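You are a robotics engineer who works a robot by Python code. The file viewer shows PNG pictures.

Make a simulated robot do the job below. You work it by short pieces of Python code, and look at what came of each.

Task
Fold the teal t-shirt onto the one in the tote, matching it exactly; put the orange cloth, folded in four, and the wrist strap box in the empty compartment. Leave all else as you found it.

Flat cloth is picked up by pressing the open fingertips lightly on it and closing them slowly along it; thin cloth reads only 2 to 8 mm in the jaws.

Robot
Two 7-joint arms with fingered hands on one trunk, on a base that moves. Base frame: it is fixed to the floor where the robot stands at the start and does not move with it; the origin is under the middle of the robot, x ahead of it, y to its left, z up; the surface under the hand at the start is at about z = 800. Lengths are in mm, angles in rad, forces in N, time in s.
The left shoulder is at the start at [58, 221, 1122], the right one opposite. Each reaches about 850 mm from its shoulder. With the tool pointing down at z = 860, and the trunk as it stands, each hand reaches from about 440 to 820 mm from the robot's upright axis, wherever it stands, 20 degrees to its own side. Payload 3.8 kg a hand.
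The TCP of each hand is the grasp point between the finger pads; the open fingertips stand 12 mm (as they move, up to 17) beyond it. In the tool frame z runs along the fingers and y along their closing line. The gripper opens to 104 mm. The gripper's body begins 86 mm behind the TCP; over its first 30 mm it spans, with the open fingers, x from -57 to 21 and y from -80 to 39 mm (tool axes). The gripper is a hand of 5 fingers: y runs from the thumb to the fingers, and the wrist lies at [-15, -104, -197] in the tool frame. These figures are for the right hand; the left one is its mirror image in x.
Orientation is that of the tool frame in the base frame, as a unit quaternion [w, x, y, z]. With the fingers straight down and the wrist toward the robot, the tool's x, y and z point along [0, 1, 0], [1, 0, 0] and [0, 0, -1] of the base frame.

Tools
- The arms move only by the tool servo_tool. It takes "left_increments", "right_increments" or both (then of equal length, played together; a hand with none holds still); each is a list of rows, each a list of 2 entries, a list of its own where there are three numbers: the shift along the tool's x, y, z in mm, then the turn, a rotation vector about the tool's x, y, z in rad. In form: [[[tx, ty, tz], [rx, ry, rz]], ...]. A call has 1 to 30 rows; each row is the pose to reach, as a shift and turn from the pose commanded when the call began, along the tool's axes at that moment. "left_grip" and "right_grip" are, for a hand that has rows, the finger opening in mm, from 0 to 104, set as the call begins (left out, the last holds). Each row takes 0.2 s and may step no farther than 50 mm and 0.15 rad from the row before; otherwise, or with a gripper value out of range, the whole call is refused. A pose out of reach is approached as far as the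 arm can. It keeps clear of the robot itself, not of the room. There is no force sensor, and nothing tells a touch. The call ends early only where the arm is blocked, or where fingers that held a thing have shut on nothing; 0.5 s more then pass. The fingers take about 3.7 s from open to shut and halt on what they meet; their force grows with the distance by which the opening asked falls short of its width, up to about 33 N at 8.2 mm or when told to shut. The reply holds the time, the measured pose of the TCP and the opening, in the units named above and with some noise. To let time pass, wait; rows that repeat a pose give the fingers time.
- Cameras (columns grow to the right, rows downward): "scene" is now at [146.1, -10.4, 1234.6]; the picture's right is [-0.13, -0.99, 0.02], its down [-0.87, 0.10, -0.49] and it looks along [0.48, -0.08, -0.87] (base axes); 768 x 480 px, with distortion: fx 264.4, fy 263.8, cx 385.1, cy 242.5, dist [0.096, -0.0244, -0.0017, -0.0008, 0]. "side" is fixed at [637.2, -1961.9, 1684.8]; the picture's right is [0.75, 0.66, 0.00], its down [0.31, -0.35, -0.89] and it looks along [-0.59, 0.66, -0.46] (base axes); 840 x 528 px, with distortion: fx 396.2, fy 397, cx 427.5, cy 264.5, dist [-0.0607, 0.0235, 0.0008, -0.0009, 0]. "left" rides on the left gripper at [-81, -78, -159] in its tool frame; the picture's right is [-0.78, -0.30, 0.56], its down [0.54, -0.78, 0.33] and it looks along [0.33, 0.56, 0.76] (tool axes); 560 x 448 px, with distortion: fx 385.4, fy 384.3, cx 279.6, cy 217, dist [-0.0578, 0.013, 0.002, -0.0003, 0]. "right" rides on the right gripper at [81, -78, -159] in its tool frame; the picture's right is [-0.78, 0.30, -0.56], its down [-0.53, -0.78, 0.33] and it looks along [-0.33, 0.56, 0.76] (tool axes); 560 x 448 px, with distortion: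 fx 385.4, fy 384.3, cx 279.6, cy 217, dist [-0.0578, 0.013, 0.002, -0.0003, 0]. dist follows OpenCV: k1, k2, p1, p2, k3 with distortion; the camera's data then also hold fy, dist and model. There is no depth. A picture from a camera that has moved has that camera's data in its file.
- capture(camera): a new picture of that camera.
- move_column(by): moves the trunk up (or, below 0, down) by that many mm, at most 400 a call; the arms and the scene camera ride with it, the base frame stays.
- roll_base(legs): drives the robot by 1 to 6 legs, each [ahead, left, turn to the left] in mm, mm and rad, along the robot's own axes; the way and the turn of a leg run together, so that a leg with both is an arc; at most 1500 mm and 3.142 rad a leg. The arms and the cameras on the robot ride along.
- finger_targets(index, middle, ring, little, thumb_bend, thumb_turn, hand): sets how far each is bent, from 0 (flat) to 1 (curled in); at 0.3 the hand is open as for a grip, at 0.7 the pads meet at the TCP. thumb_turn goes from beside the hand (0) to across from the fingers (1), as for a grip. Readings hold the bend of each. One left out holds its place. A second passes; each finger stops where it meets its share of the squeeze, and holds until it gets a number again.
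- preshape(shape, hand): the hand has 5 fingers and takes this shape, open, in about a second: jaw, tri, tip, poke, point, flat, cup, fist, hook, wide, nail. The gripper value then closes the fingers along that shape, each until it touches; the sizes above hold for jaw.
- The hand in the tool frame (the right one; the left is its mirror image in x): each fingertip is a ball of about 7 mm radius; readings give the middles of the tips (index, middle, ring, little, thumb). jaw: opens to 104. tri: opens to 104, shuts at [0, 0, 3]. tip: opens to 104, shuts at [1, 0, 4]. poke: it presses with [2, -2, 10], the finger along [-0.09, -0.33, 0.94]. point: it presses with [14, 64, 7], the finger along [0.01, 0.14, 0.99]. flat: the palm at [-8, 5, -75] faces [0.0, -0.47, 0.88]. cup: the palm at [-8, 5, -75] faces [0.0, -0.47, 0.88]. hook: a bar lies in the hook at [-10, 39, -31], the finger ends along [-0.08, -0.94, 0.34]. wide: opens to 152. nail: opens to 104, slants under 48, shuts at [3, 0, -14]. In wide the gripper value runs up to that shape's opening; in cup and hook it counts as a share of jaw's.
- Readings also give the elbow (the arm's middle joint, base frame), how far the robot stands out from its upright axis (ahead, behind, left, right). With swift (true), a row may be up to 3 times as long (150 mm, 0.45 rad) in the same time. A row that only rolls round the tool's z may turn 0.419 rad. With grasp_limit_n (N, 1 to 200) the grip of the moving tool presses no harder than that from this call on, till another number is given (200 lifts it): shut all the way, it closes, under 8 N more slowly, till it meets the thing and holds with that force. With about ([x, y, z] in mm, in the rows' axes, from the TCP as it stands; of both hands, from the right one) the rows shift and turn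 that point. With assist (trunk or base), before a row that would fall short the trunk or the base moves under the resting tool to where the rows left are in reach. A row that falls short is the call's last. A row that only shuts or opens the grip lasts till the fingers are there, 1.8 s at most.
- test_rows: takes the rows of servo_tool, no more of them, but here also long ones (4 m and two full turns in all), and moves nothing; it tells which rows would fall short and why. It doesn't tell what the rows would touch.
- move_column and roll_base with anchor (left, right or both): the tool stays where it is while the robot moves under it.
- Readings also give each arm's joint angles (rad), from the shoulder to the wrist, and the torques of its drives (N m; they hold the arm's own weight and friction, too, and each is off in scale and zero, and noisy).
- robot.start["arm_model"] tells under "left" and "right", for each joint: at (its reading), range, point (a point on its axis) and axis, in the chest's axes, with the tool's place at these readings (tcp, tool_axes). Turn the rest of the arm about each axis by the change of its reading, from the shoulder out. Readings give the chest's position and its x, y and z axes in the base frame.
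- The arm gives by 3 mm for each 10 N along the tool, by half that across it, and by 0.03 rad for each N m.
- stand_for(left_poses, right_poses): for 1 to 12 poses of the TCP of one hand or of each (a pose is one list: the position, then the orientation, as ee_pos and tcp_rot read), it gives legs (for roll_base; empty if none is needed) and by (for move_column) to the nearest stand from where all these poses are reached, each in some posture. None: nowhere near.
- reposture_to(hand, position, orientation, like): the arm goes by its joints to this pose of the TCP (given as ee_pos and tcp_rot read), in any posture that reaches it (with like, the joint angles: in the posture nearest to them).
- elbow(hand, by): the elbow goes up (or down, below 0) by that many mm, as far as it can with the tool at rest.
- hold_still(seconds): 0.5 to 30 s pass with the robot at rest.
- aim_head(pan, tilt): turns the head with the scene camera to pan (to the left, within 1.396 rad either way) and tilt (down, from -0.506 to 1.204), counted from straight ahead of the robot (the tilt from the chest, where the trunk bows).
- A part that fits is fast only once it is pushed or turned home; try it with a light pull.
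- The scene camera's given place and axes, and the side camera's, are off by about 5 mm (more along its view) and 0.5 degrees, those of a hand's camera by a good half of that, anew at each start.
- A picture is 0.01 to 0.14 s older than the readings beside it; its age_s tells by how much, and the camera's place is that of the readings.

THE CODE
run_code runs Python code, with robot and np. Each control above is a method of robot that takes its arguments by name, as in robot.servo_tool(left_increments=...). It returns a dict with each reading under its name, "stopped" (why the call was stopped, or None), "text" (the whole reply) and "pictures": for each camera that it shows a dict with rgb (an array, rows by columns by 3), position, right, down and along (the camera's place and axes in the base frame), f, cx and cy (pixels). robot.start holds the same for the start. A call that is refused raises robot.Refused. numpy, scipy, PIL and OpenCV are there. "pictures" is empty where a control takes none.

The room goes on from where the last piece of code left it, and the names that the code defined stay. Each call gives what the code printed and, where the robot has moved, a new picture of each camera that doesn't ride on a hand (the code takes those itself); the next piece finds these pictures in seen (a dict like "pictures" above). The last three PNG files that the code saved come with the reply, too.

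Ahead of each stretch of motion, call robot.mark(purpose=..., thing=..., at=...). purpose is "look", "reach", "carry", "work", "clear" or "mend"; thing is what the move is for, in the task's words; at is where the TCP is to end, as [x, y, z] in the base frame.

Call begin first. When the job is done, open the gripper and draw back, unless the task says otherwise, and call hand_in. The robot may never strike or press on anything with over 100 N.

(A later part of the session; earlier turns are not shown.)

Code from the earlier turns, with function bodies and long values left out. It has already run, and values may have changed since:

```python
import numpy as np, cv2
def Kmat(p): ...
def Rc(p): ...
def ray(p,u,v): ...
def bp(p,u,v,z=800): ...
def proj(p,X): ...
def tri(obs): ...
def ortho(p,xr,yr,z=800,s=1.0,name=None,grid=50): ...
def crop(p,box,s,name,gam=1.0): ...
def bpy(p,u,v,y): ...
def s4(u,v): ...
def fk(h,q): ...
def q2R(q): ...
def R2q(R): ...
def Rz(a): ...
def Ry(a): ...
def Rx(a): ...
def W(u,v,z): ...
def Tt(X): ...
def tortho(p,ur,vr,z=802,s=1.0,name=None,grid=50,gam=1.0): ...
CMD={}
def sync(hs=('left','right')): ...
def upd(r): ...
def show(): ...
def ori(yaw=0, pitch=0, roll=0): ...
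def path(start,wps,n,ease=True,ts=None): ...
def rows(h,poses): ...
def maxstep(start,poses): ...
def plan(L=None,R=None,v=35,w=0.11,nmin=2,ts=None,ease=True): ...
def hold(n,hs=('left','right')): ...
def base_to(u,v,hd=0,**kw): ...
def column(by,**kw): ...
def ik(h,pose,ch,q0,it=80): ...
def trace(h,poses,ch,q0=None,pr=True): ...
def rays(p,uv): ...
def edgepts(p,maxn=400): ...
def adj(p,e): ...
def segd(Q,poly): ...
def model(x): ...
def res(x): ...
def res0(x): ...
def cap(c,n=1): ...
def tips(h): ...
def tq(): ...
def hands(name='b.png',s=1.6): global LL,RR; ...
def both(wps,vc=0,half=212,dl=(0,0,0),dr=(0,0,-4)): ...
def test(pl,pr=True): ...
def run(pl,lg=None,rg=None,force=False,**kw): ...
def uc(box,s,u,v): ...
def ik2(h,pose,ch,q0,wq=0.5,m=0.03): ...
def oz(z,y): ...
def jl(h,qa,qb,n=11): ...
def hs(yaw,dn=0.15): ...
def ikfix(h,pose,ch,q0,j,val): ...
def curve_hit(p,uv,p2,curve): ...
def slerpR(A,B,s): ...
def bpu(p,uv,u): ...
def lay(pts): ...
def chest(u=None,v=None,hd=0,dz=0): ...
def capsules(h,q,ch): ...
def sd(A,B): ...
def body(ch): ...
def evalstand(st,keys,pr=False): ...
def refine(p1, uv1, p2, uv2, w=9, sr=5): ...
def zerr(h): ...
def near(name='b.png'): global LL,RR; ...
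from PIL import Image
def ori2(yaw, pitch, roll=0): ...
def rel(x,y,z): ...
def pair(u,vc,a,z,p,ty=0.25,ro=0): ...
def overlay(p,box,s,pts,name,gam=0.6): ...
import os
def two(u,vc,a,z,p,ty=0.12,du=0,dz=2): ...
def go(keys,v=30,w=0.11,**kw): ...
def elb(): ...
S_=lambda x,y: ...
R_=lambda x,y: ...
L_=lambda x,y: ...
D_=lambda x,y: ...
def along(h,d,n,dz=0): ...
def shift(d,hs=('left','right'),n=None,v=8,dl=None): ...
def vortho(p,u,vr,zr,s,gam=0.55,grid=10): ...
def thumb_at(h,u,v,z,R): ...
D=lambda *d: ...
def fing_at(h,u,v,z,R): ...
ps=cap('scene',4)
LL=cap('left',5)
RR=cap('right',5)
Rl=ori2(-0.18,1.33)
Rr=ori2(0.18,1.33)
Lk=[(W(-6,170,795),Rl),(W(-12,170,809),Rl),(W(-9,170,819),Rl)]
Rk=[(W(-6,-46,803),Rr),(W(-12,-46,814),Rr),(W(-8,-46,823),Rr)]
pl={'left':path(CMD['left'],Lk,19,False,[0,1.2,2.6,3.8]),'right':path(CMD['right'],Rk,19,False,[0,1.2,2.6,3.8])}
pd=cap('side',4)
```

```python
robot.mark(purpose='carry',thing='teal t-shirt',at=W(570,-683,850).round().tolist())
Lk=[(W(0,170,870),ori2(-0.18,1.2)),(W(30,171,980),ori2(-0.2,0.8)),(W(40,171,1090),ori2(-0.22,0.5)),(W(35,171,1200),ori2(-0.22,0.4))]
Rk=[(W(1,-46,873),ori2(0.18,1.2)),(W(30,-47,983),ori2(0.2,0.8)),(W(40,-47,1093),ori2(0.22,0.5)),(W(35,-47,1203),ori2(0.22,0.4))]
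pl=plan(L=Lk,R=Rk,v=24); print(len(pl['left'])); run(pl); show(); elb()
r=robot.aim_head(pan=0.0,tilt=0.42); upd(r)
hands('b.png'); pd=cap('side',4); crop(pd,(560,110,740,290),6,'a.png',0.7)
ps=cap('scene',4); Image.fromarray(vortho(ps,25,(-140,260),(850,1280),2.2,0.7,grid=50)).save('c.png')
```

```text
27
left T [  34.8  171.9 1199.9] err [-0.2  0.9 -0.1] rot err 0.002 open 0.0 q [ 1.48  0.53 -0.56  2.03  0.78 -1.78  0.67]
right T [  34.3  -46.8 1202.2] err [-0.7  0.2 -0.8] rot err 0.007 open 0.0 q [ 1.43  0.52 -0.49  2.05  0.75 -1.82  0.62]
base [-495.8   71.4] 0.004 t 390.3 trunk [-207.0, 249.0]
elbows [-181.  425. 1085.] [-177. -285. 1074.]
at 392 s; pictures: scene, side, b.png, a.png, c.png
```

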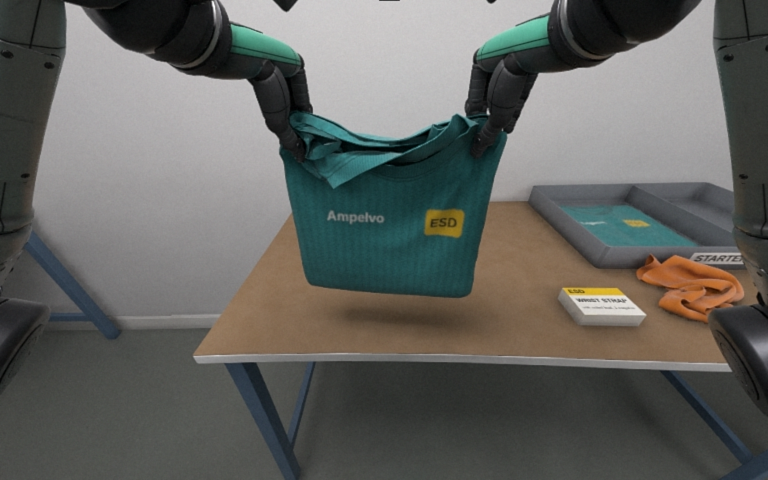

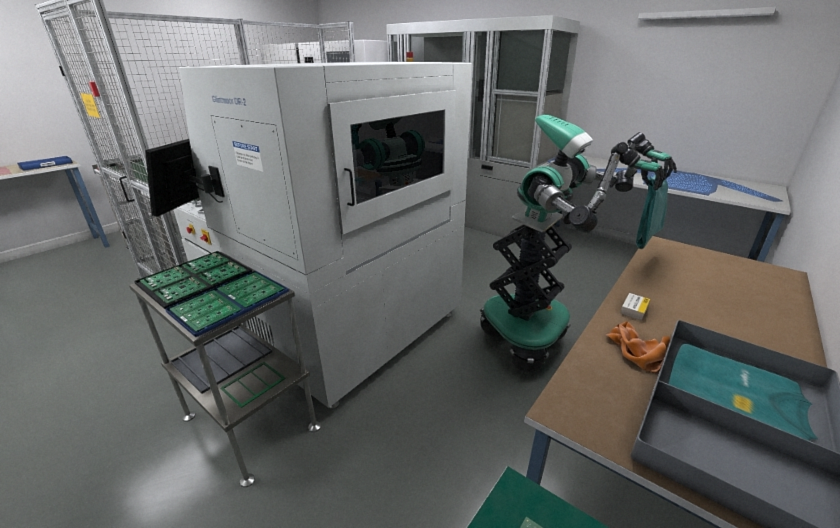

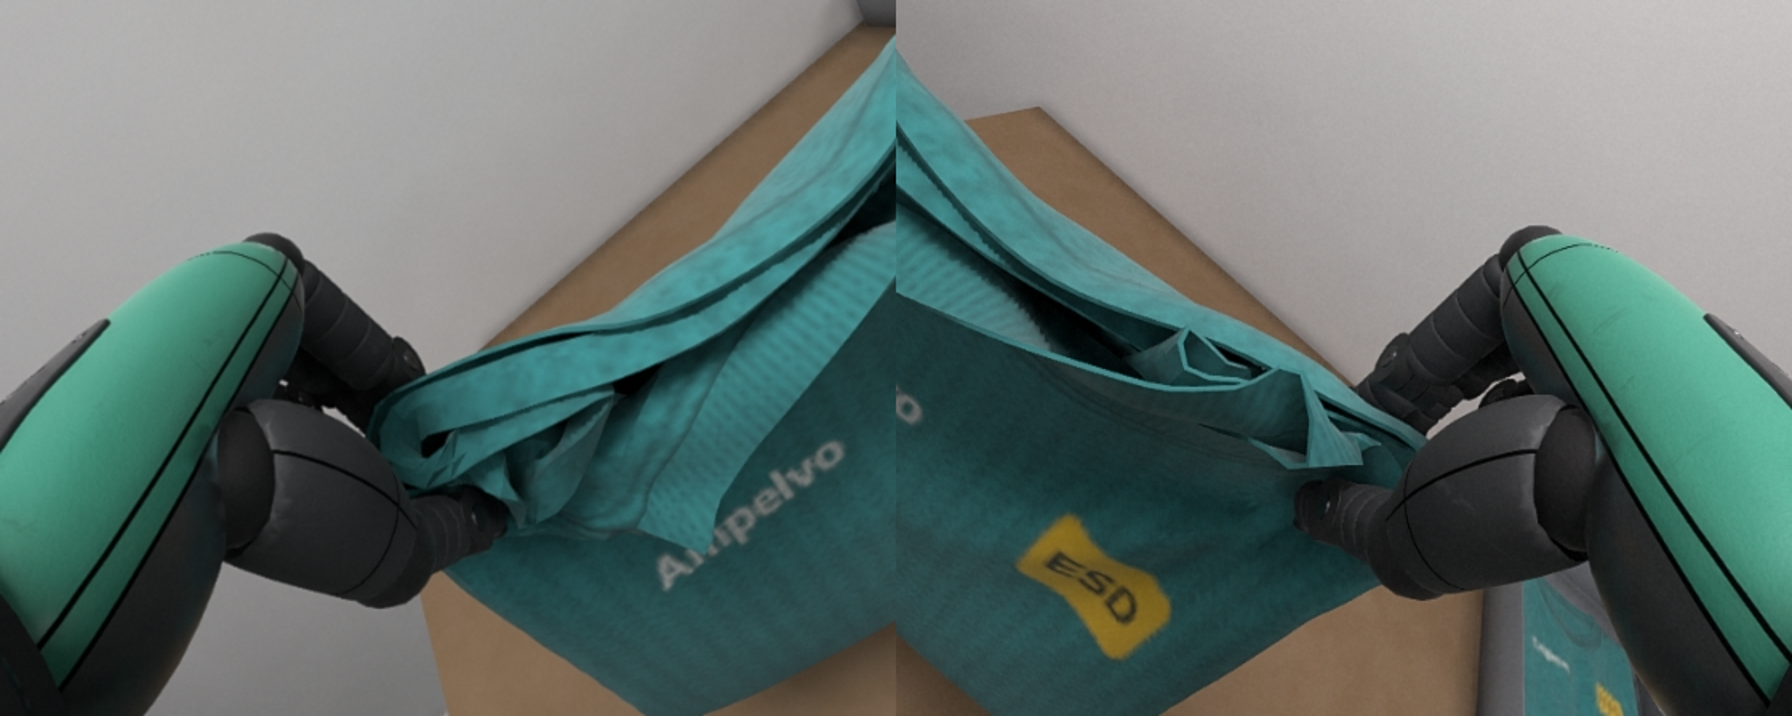

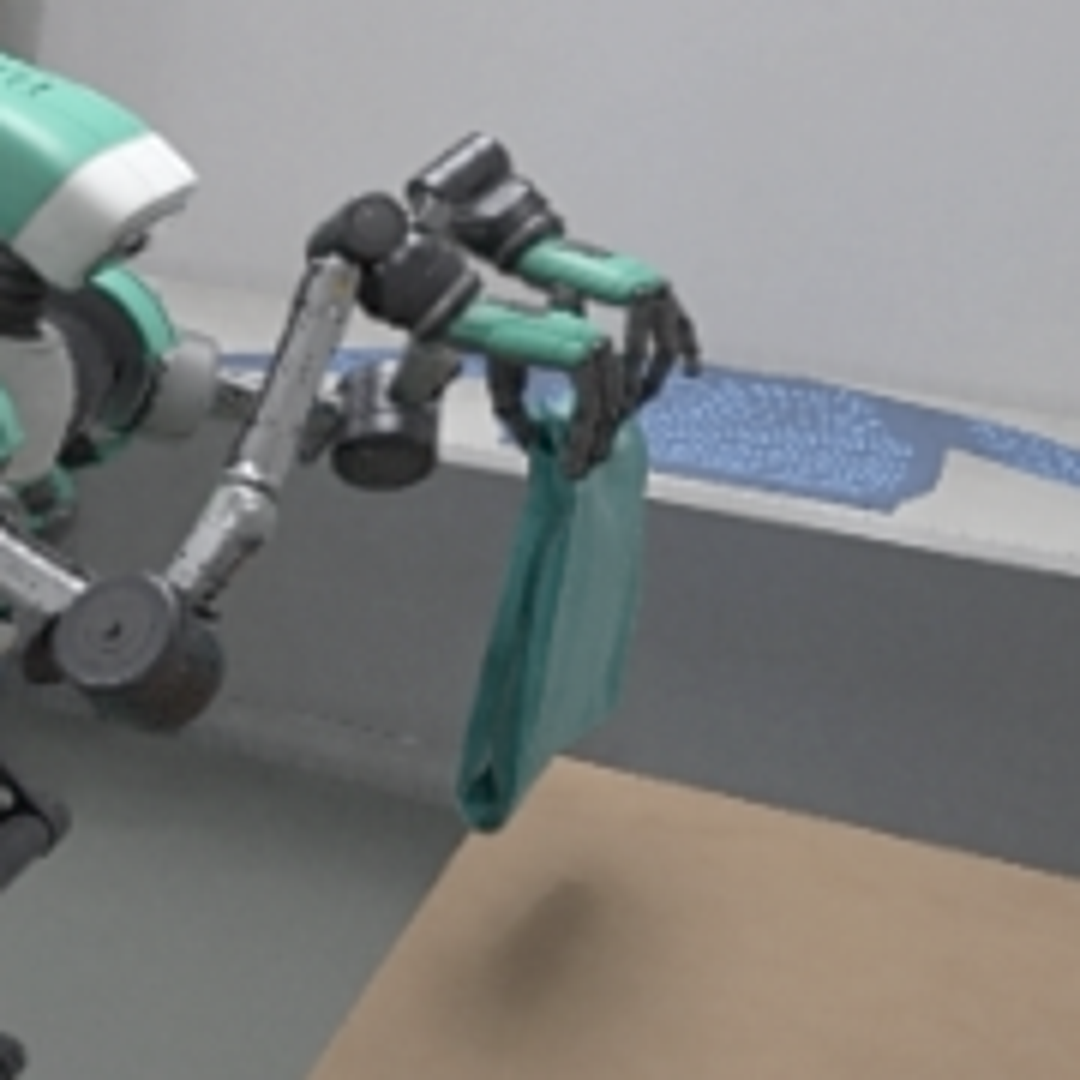

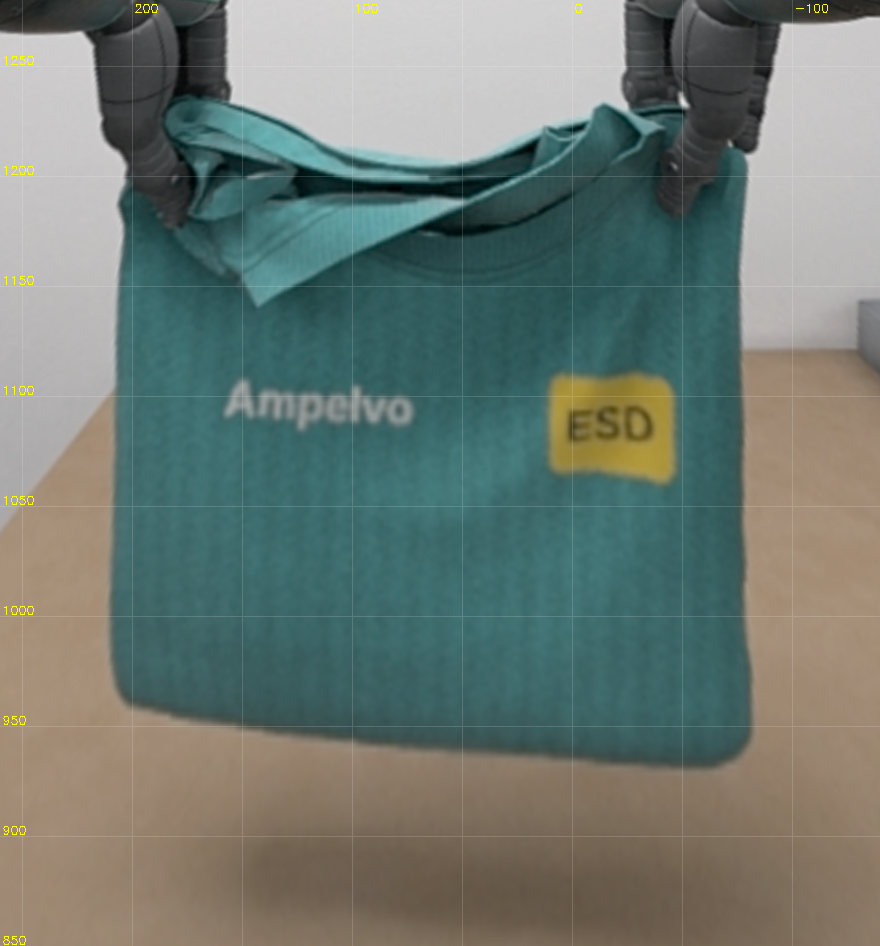

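```python
def vpx(p,u,vr,zr,s,x,y): 
    q=proj(p,W(u,vr[1]-x/s,zr[1]-y/s)); return (p,q[0],q[1])
V_=lambda x,y: vpx(ps,25,(-140,260),(850,1280),2.2,x,y)
D_=lambda x,y:(pd,)+uc((560,110),6,x,y)
for n,o in [('bottom right',[V_(735,762),D_(485,830)]),('patch',[V_(611,427),(RR,(1097-896)/1.6,585/1.6)]),('text A',[V_(226,412),(LL,660/1.6,585/1.6)]),('text o',[V_(400,412),(LL,828/1.6,455/1.6)]),('left collar tip',[V_(258,305),(LL,710/1.6,548/1.6)])]:
    X,res_=tri(o); print(n,Tt(X).round(),np.round(res_,1))
print(Tt(np.array(ps['position'])))
```

```text
bottom right [ 41. -76. 927.] [7. 7.]
patch [  32.  -20. 1082.] [1.1 1.1]
text A [  28.  158. 1091.] [0. 0.]
text o [  29.   78. 1091.] [0.5 0.5]
left collar tip [ -15.  132. 1158.] [1.5 1.5]
[-327.83432234   64.46105543 1282.02645768]
at 392 s; pictures: none, as the robot has not moved
```

```python
r=base_to(-208,-681,0.0); show(); elb(); print(r['text'][:120])
ps=cap('scene',4); pd=cap('side',4)
crop(pd,(560,150,840,500),3,'a.png',0.7)
Image.fromarray(ps['rgb']).resize((1536,960),Image.BICUBIC).save('b.png')
```

```text
left T [ 314.7 -580.2 1200.6] err [0. 0. 0.] rot err 0.0 open 0.0 q [ 1.48  0.53 -0.56  2.03  0.78 -1.78  0.67]
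right T [ 314.  -798.4 1202.7] err [0. 0. 0.] rot err 0.0 open 0.0 q [ 1.43  0.52 -0.49  2.05  0.75 -1.82  0.62]
base [-208.6 -685.2] 0.002 t 396.3 trunk [-207.0, 249.0]
elbows [ 101. -327. 1085.] [  102. -1037.  1074.]
t: 396.3
left_ee_pos: [600.7, -611.5, 1200.6]
left_tcp_rot: [0.153, 0.745, 0.636, 0.129]
left_opening: 0.0
left_shape: j
at 397 s; pictures: scene, side, a.png, b.png
```

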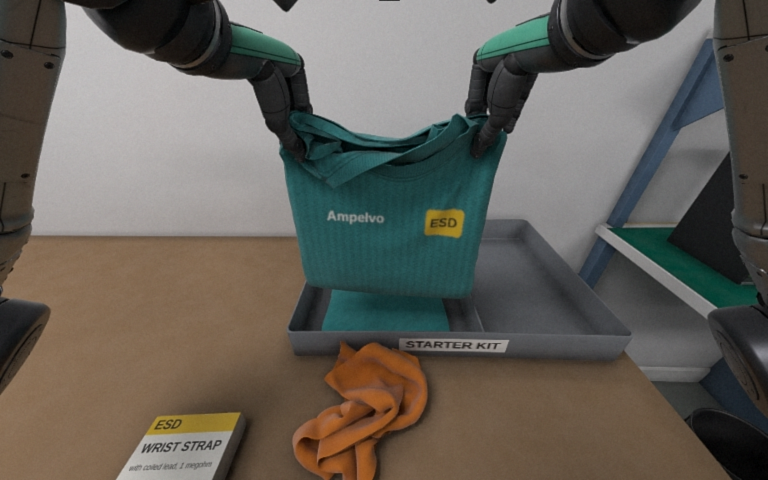

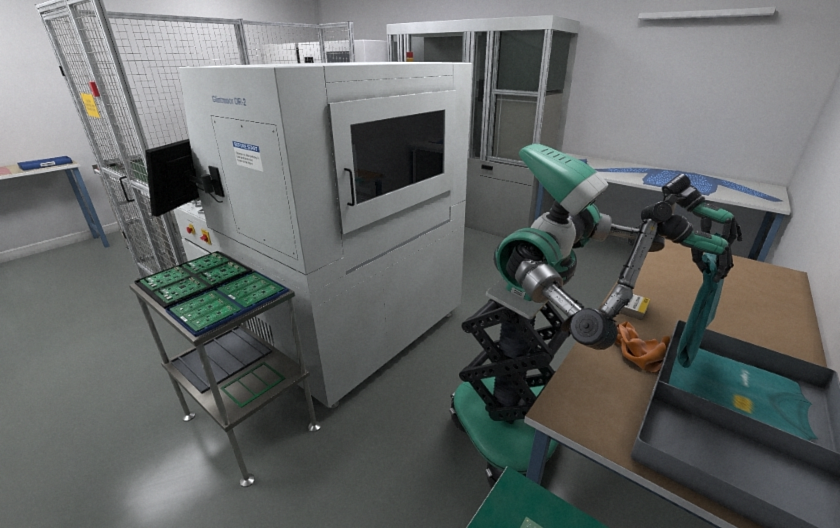

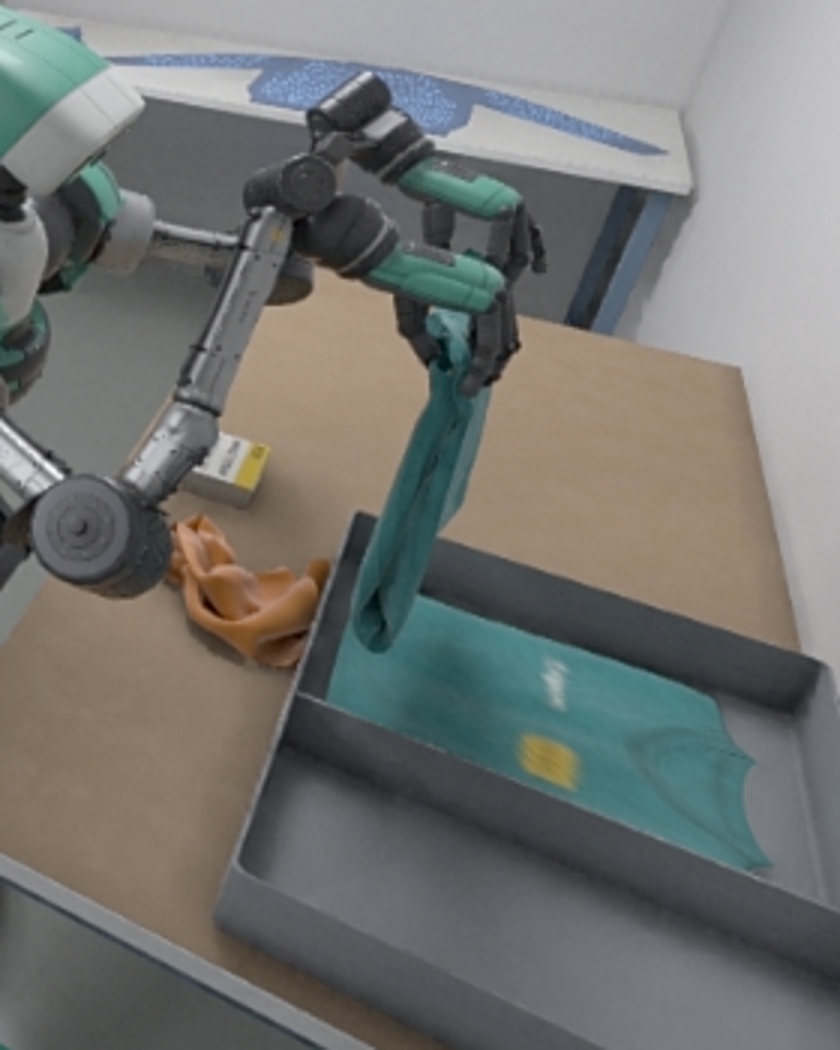

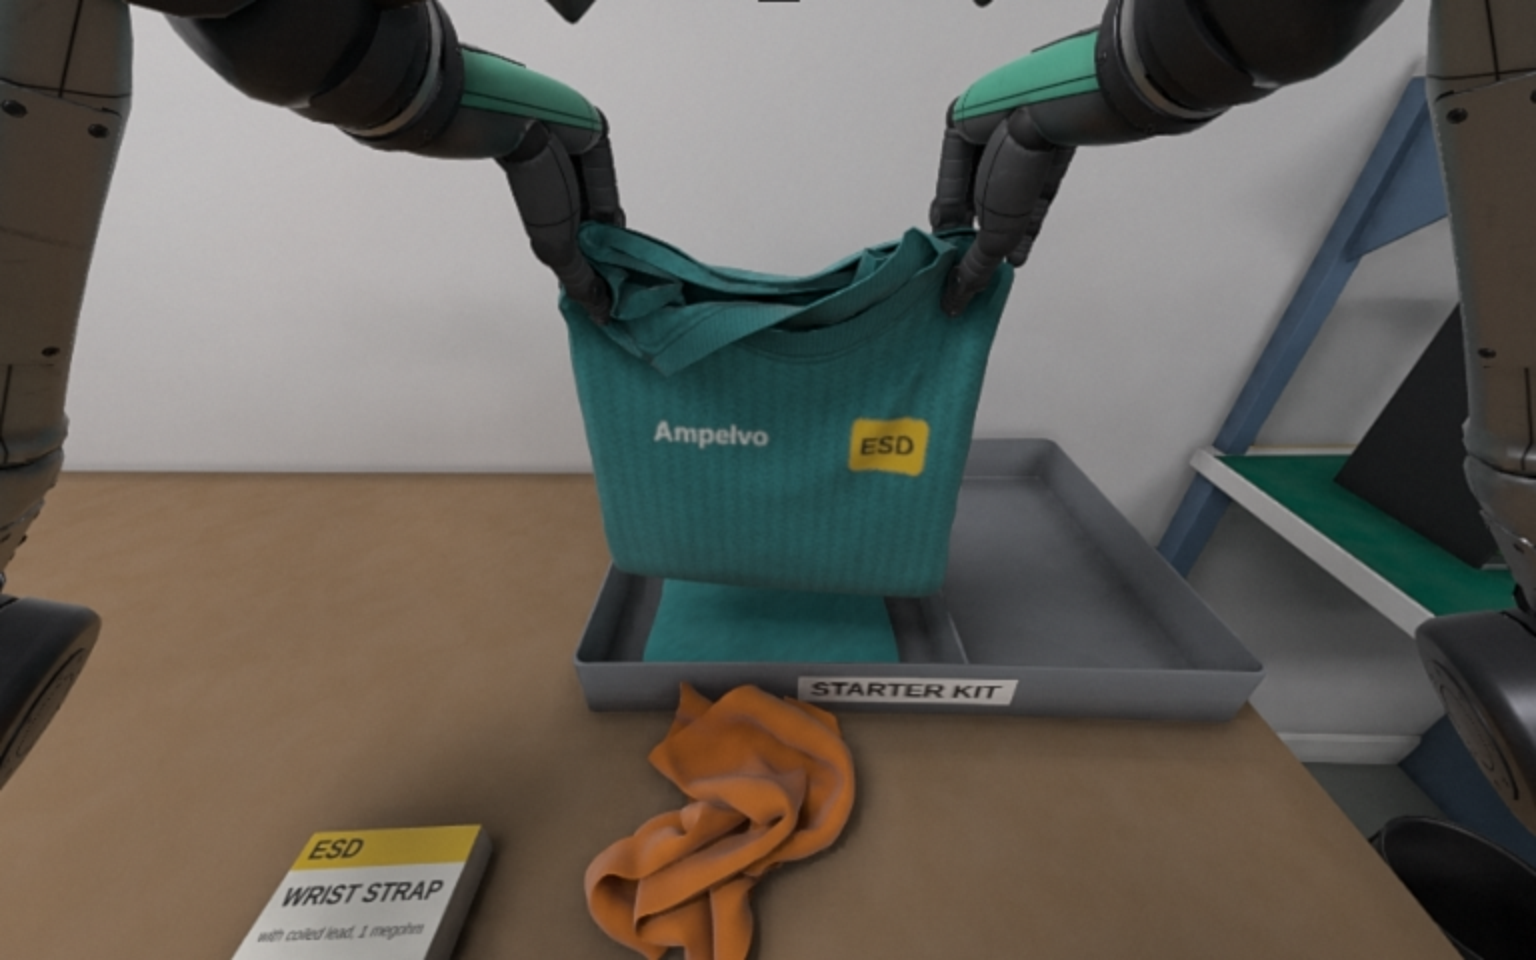

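```python
tortho(ps,(230,720),(-1160,-440),818,1.6,'a.png',gam=0.7)
tortho(ps,(230,720),(-1160,-440),878,1.6,'b.png',gam=0.7)
hands('c.png')
for dz in (-70,-100,-130):
    for u,p in [(575,-0.15),(575,0),(640,0.3),(660,0.4)]:
        print(dz,u,p,round(evalstand((-208,-685,0,dz),[pair(u,-681,109,852,p,0.2)],True)))
```

```text
[('left', [1.82, -0.05, -0.81, 0.21, 0.81, -1.16, -0.0], 5, 172, 192), ('right', [1.82, -0.06, -0.81, 0.21, 0.8, -1.16, 0.01], 6, 169, 192)] 32
-70 575 -0.15 -6
[('left', [1.64, 0.2, -0.93, 0.74, 0.84, -1.16, 0.23], 0, 215, 139), ('right', [1.65, 0.18, -0.94, 0.73, 0.84, -1.16, 0.23], 0, 213, 139)] 40
-70 575 0 40
[('left', [1.63, 0.15, -0.93, 0.59, 0.79, -0.75, 0.18], 0, 208, 133), ('right', [1.63, 0.13, -0.94, 0.57, 0.78, -0.75, 0.19], 0, 206, 135)] 57
-70 640 0.3 44
[('left', [1.63, 0.1, -0.92, 0.47, 0.8, -0.59, 0.13], 0, 203, 135), ('right', [1.64, 0.08, -0.92, 0.45, 0.79, -0.59, 0.14], 0, 201, 137)] 62
-70 660 0.4 21
[('left', [1.86, 0.03, -0.84, 0.4, 0.84, -1.3, 0.07], 0, 180, 154), ('right', [1.87, 0.01, -0.84, 0.37, 0.83, -1.29, 0.08], 0, 174, 157)] 31
-100 575 -0.15 4
[('left', [1.72, 0.25, -0.93, 0.86, 0.85, -1.25, 0.27], 0, 223, 110), ('right', [1.72, 0.23, -0.93, 0.85, 0.85, -1.25, 0.28], 0, 221, 111)] 40
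-100 575 0 40
[('left', [1.69, 0.23, -0.94, 0.76, 0.78, -0.86, 0.26], 0, 219, 100), ('right', [1.69, 0.21, -0.95, 0.76, 0.77, -0.86, 0.28], 0, 218, 101)] 57
-100 640 0.3 57
[('left', [1.68, 0.21, -0.95, 0.7, 0.76, -0.72, 0.26], 0, 217, 98), ('right', [1.68, 0.19, -0.96, 0.69, 0.75, -0.72, 0.28], 0, 215, 99)] 62
-100 660 0.4 62
[('left', [1.92, 0.1, -0.86, 0.57, 0.86, -1.4, 0.14], 0, 186, 120), ('right', [1.93, 0.08, -0.86, 0.55, 0.86, -1.4, 0.15], 0, 182, 121)] 30
-130 575 -0.15 30
[('left', [1.8, 0.28, -0.91, 0.94, 0.87, -1.34, 0.3], 0, 228, 85), ('right', [1.81, 0.26, -0.92, 0.93, 0.86, -1.34, 0.31], 0, 226, 86)] 40
-130 575 0 40
[('left', [1.76, 0.27, -0.93, 0.88, 0.77, -0.96, 0.3], 0, 227, 72), ('right', [1.76, 0.26, -0.94, 0.87, 0.76, -0.96, 0.32], 0, 225, 72)] 57
-130 640 0.3 57
[('left', [1.75, 0.27, -0.95, 0.84, 0.74, -0.82, 0.31], 0, 225, 68), ('right', [1.75, 0.25, -0.95, 0.83, 0.73, -0.82, 0.33], 0, 224, 68)] 62
-130 660 0.4 62
at 397 s; pictures: a.png, b.png, c.png
```

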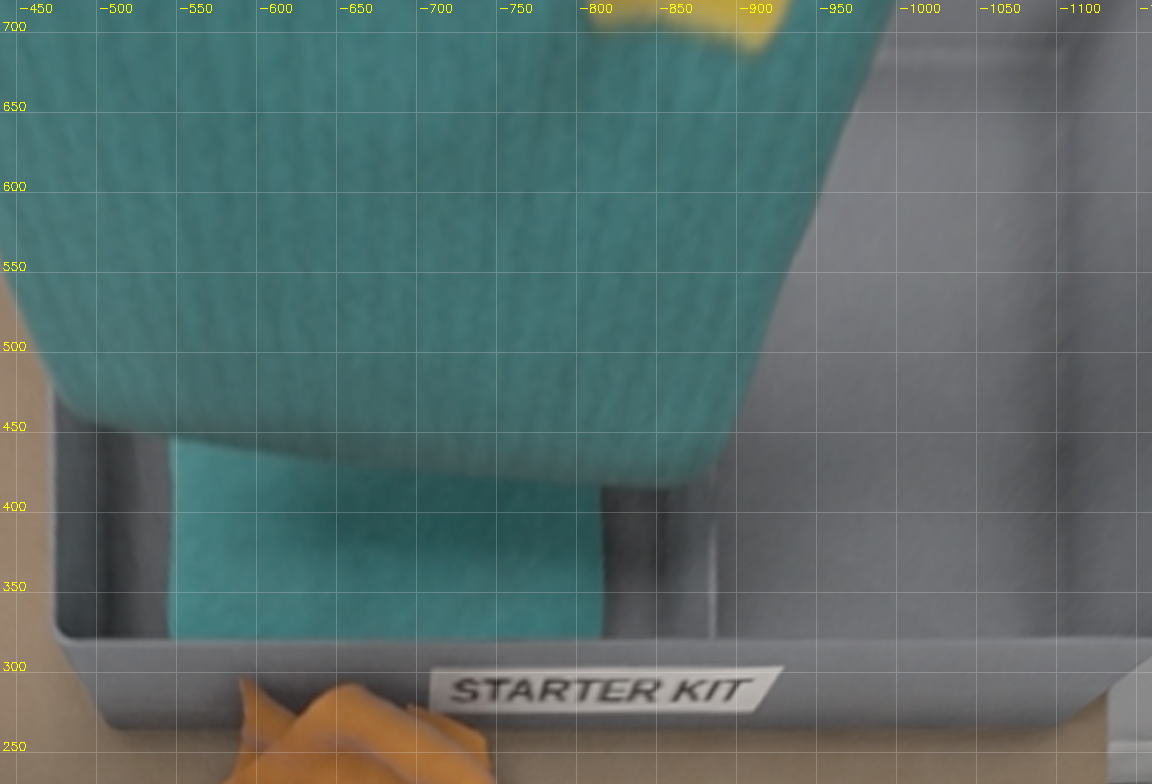

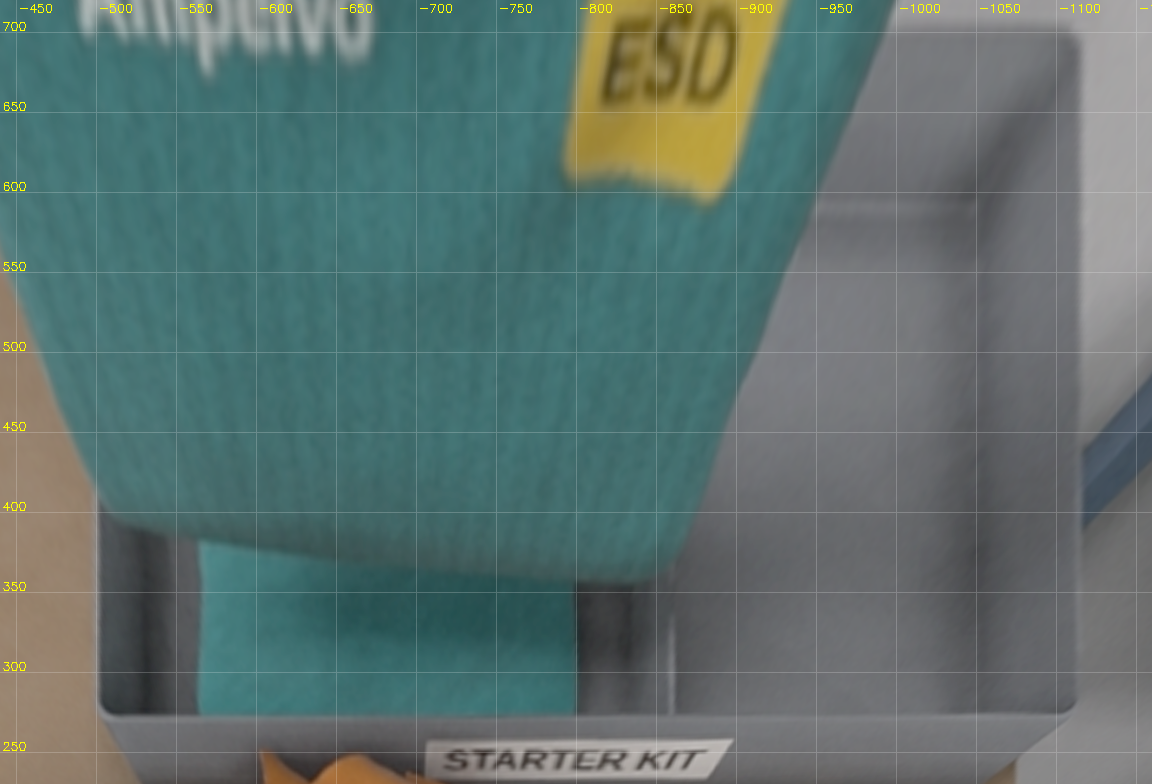

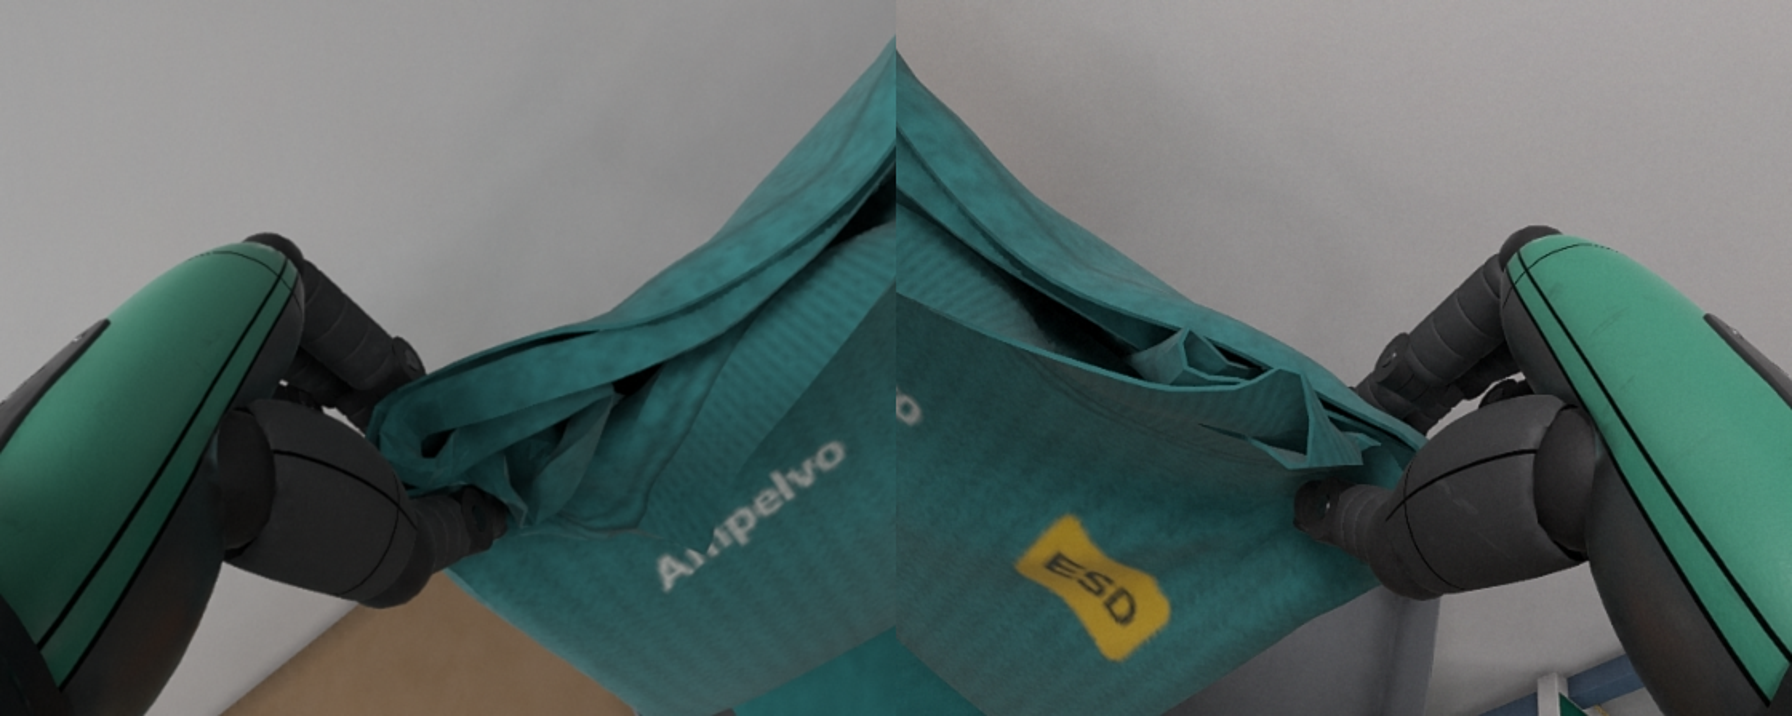

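```python
print(evalstand((-208,-685,0,-100),[pair(322,-680,109,1098,0.65,0.22)],True))
run(plan(L=[(W(320,-571,1193),ori2(-0.22,0.65))],R=[(W(324,-789,1205),ori2(0.22,0.65))],v=15))
r=column(-100); show(); elb()
ps=cap('scene',3); pd=cap('side',4)
crop(pd,(620,200,840,460),4,'a.png',0.7)
```

```text
[('left', [1.74, 0.87, -0.68, 2.31, 0.85, -1.54, 0.92], 0, 46, 136), ('right', [1.75, 0.83, -0.7, 2.31, 0.83, -1.57, 0.93], 0, 42, 137)] 79
39.94035421114752
left T [ 318.6 -572.2 1094.7] err [0. 0. 0.] rot err 0.0 open 0.0 q [ 1.4   0.49 -0.37  2.33  0.56 -1.78  0.61]
right T [ 323.  -789.9 1106.1] err [0. 0. 0.] rot err 0.0 open 0.0 q [ 1.43  0.42 -0.37  2.29  0.52 -1.82  0.58]
base [-208.6 -685. ] 0.002 t 400.5 trunk [-107.0, 349.0]
elbows [ 130. -335.  911.] [  141. -1015.   916.]
at 402 s; pictures: scene, side, a.png
```

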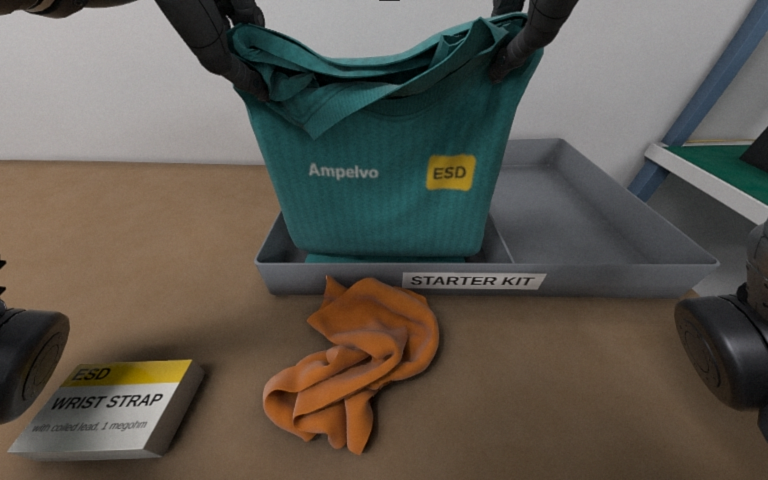

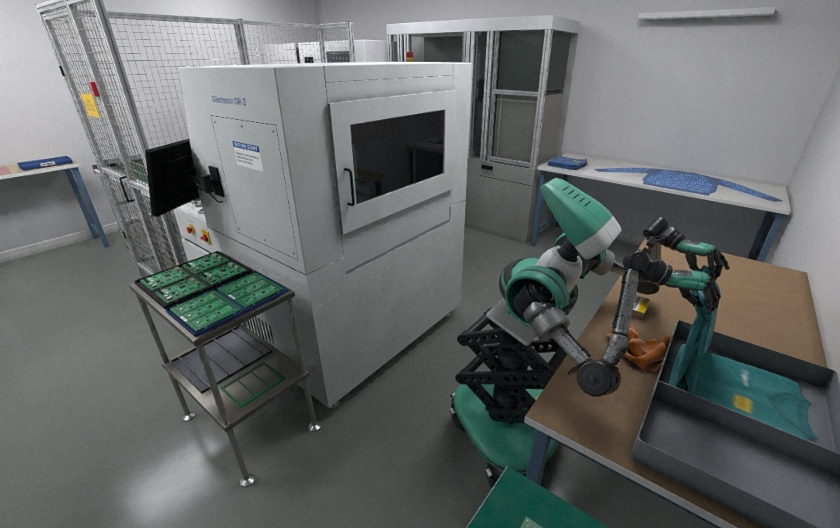

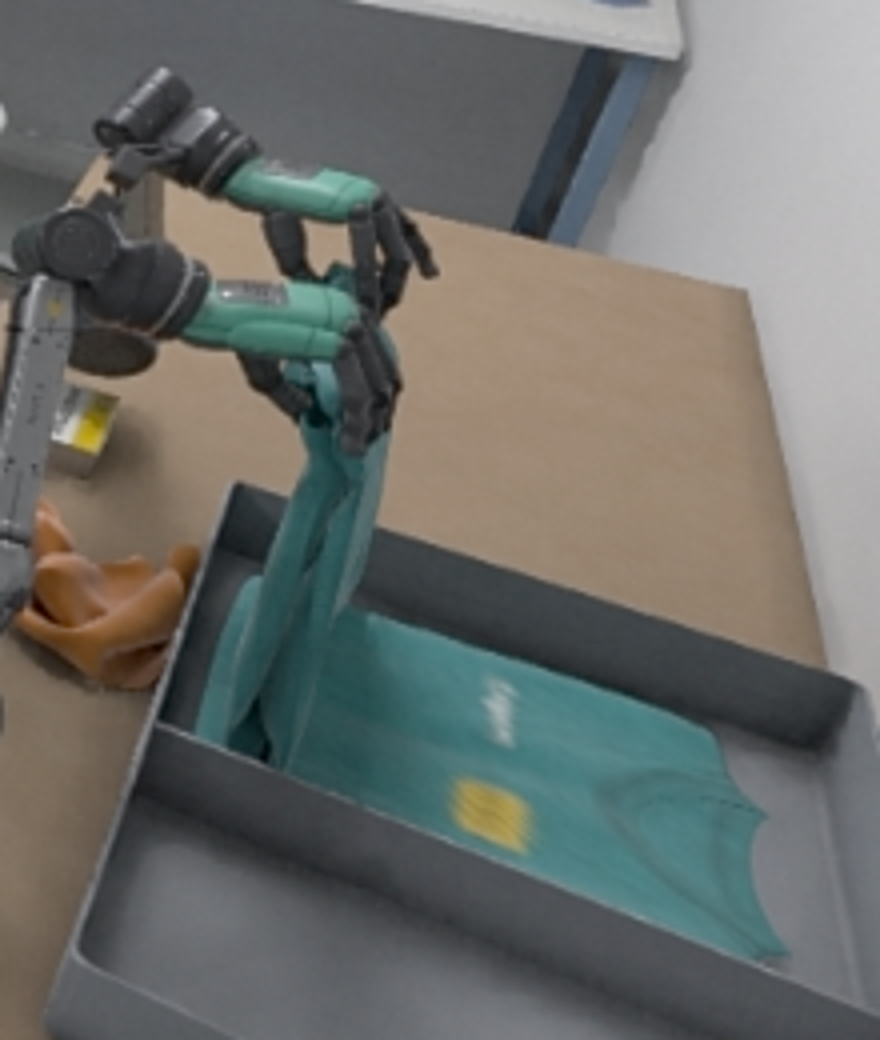

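```python
for h in ('left','right'):
    r=robot.elbow(hand=h,by=90); upd(r)
elb()
Lk=[(W(345,-571,1055),ori2(-0.22,0.55)),(W(420,-571,985),ori2(-0.22,0.3)),(W(500,-571,915),ori2(-0.22,0.08))]
Rk=[(W(353,-789,1063),ori2(0.22,0.55)),(W(430,-789,990),ori2(0.22,0.3)),(W(511,-789,917),ori2(0.22,0.08))]
pl=plan(L=Lk,R=Rk,v=20); print(len(pl['left'])); run(pl); show(); elb()
ps=cap('scene',3); pd=cap('side',4)
crop(pd,(620,260,840,460),5,'a.png',0.7)
tortho(ps,(230,720),(-900,-460),840,2,'b.png',gam=0.7)
```

```text
elbows [  86. -248.  995.] [   93. -1113.  1007.]
18
left T [ 501.2 -570.1  912.8] err [ 1.2  0.9 -2.2] rot err 0.005 open 0.0 q [ 1.68  0.5  -0.97  1.39  0.92 -1.38  0.49]
right T [ 511.5 -788.3  914.9] err [ 0.5  0.7 -2.1] rot err 0.004 open 0.0 q [ 1.71  0.48 -1.    1.33  0.93 -1.35  0.49]
base [-208.6 -685. ] 0.002 t 409.0 trunk [-107.0, 349.0]
elbows [ 151. -344.  970.] [  156. -1015.   977.]
at 409 s; pictures: scene, side, a.png, b.png
```

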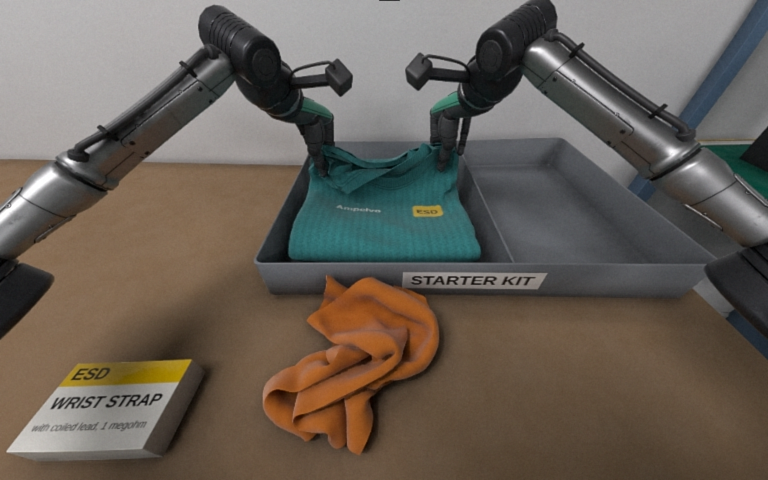

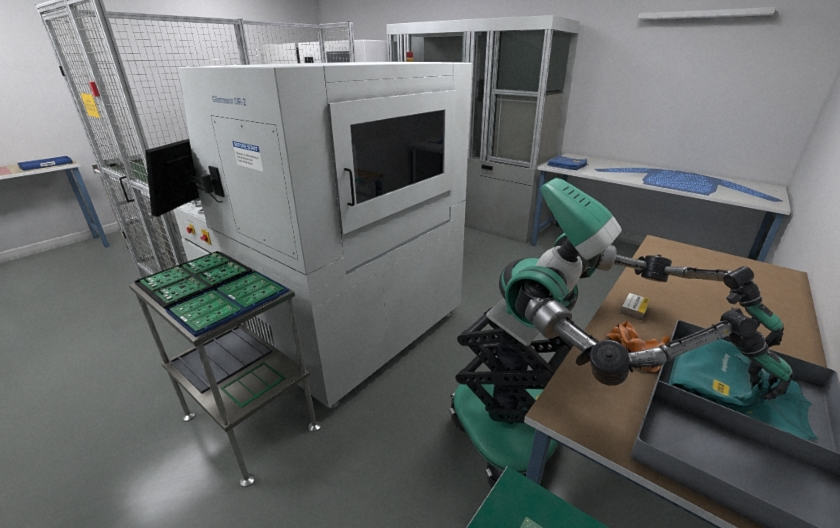

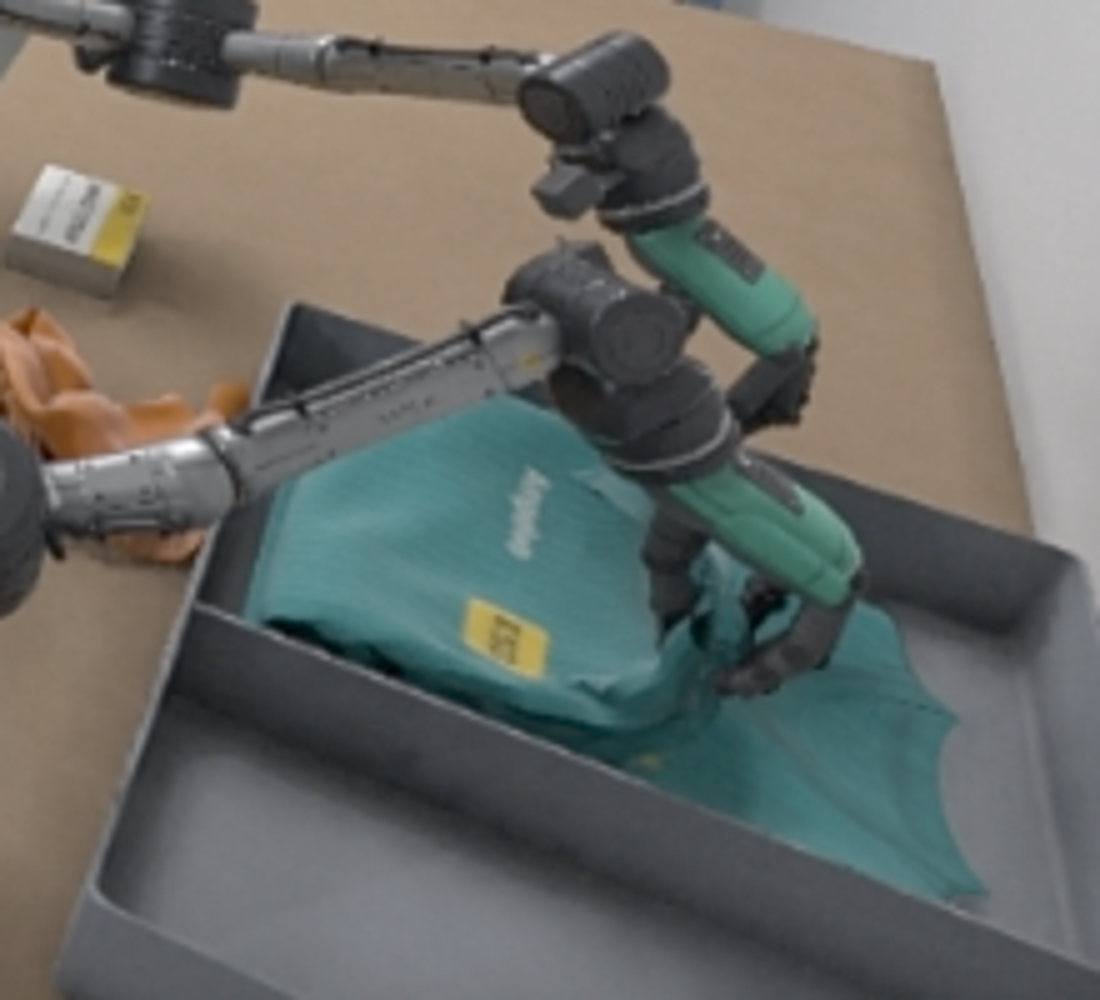

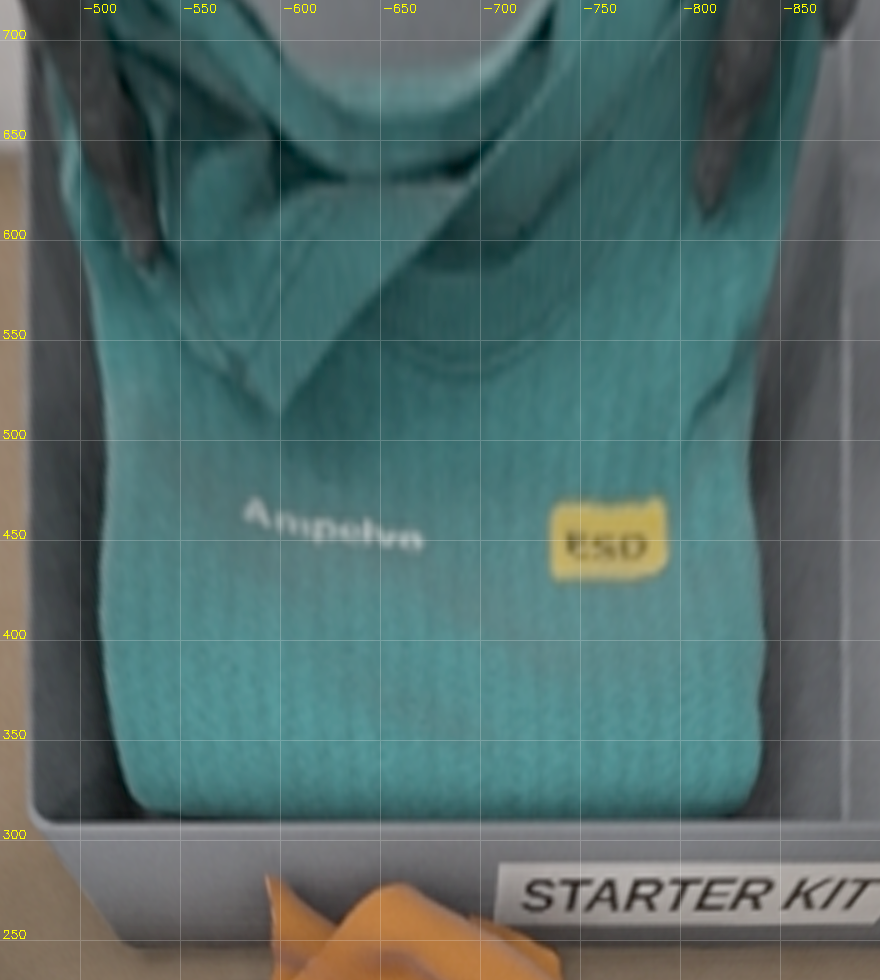

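```python
Lk=[(W(540,-571,885),ori2(-0.22,0.02)),(W(570,-571,860),ori2(-0.22,0.0))]
Rk=[(W(551,-789,886),ori2(0.22,0.04)),(W(581,-789,860),ori2(0.22,0.04))]
pl=plan(L=Lk,R=Rk,v=14); print(len(pl['left'])); run(pl); show(); elb()
ps=cap('scene',3); pd=cap('side',4)
crop(pd,(620,260,840,460),5,'a.png',0.7)
tortho(ps,(230,720),(-900,-460),850,2,'b.png',gam=0.7); hands('c.png')
```

```text
10
left T [ 569.4 -570.3  859.8] err [-0.6  0.7 -0.2] rot err 0.007 open 0.0 q [ 1.74  0.24 -1.01  0.81  0.95 -1.22  0.24]
right T [ 580.8 -788.8  859.1] err [-0.2  0.2 -0.9] rot err 0.007 open 0.0 q [ 1.74  0.23 -1.01  0.78  0.93 -1.16  0.24]
base [-208.7 -685. ] 0.002 t 411.8 trunk [-107.0, 349.0]
elbows [ 174. -415.  985.] [ 176. -945.  984.]
at 412 s; pictures: scene, side, a.png, b.png, c.png
```

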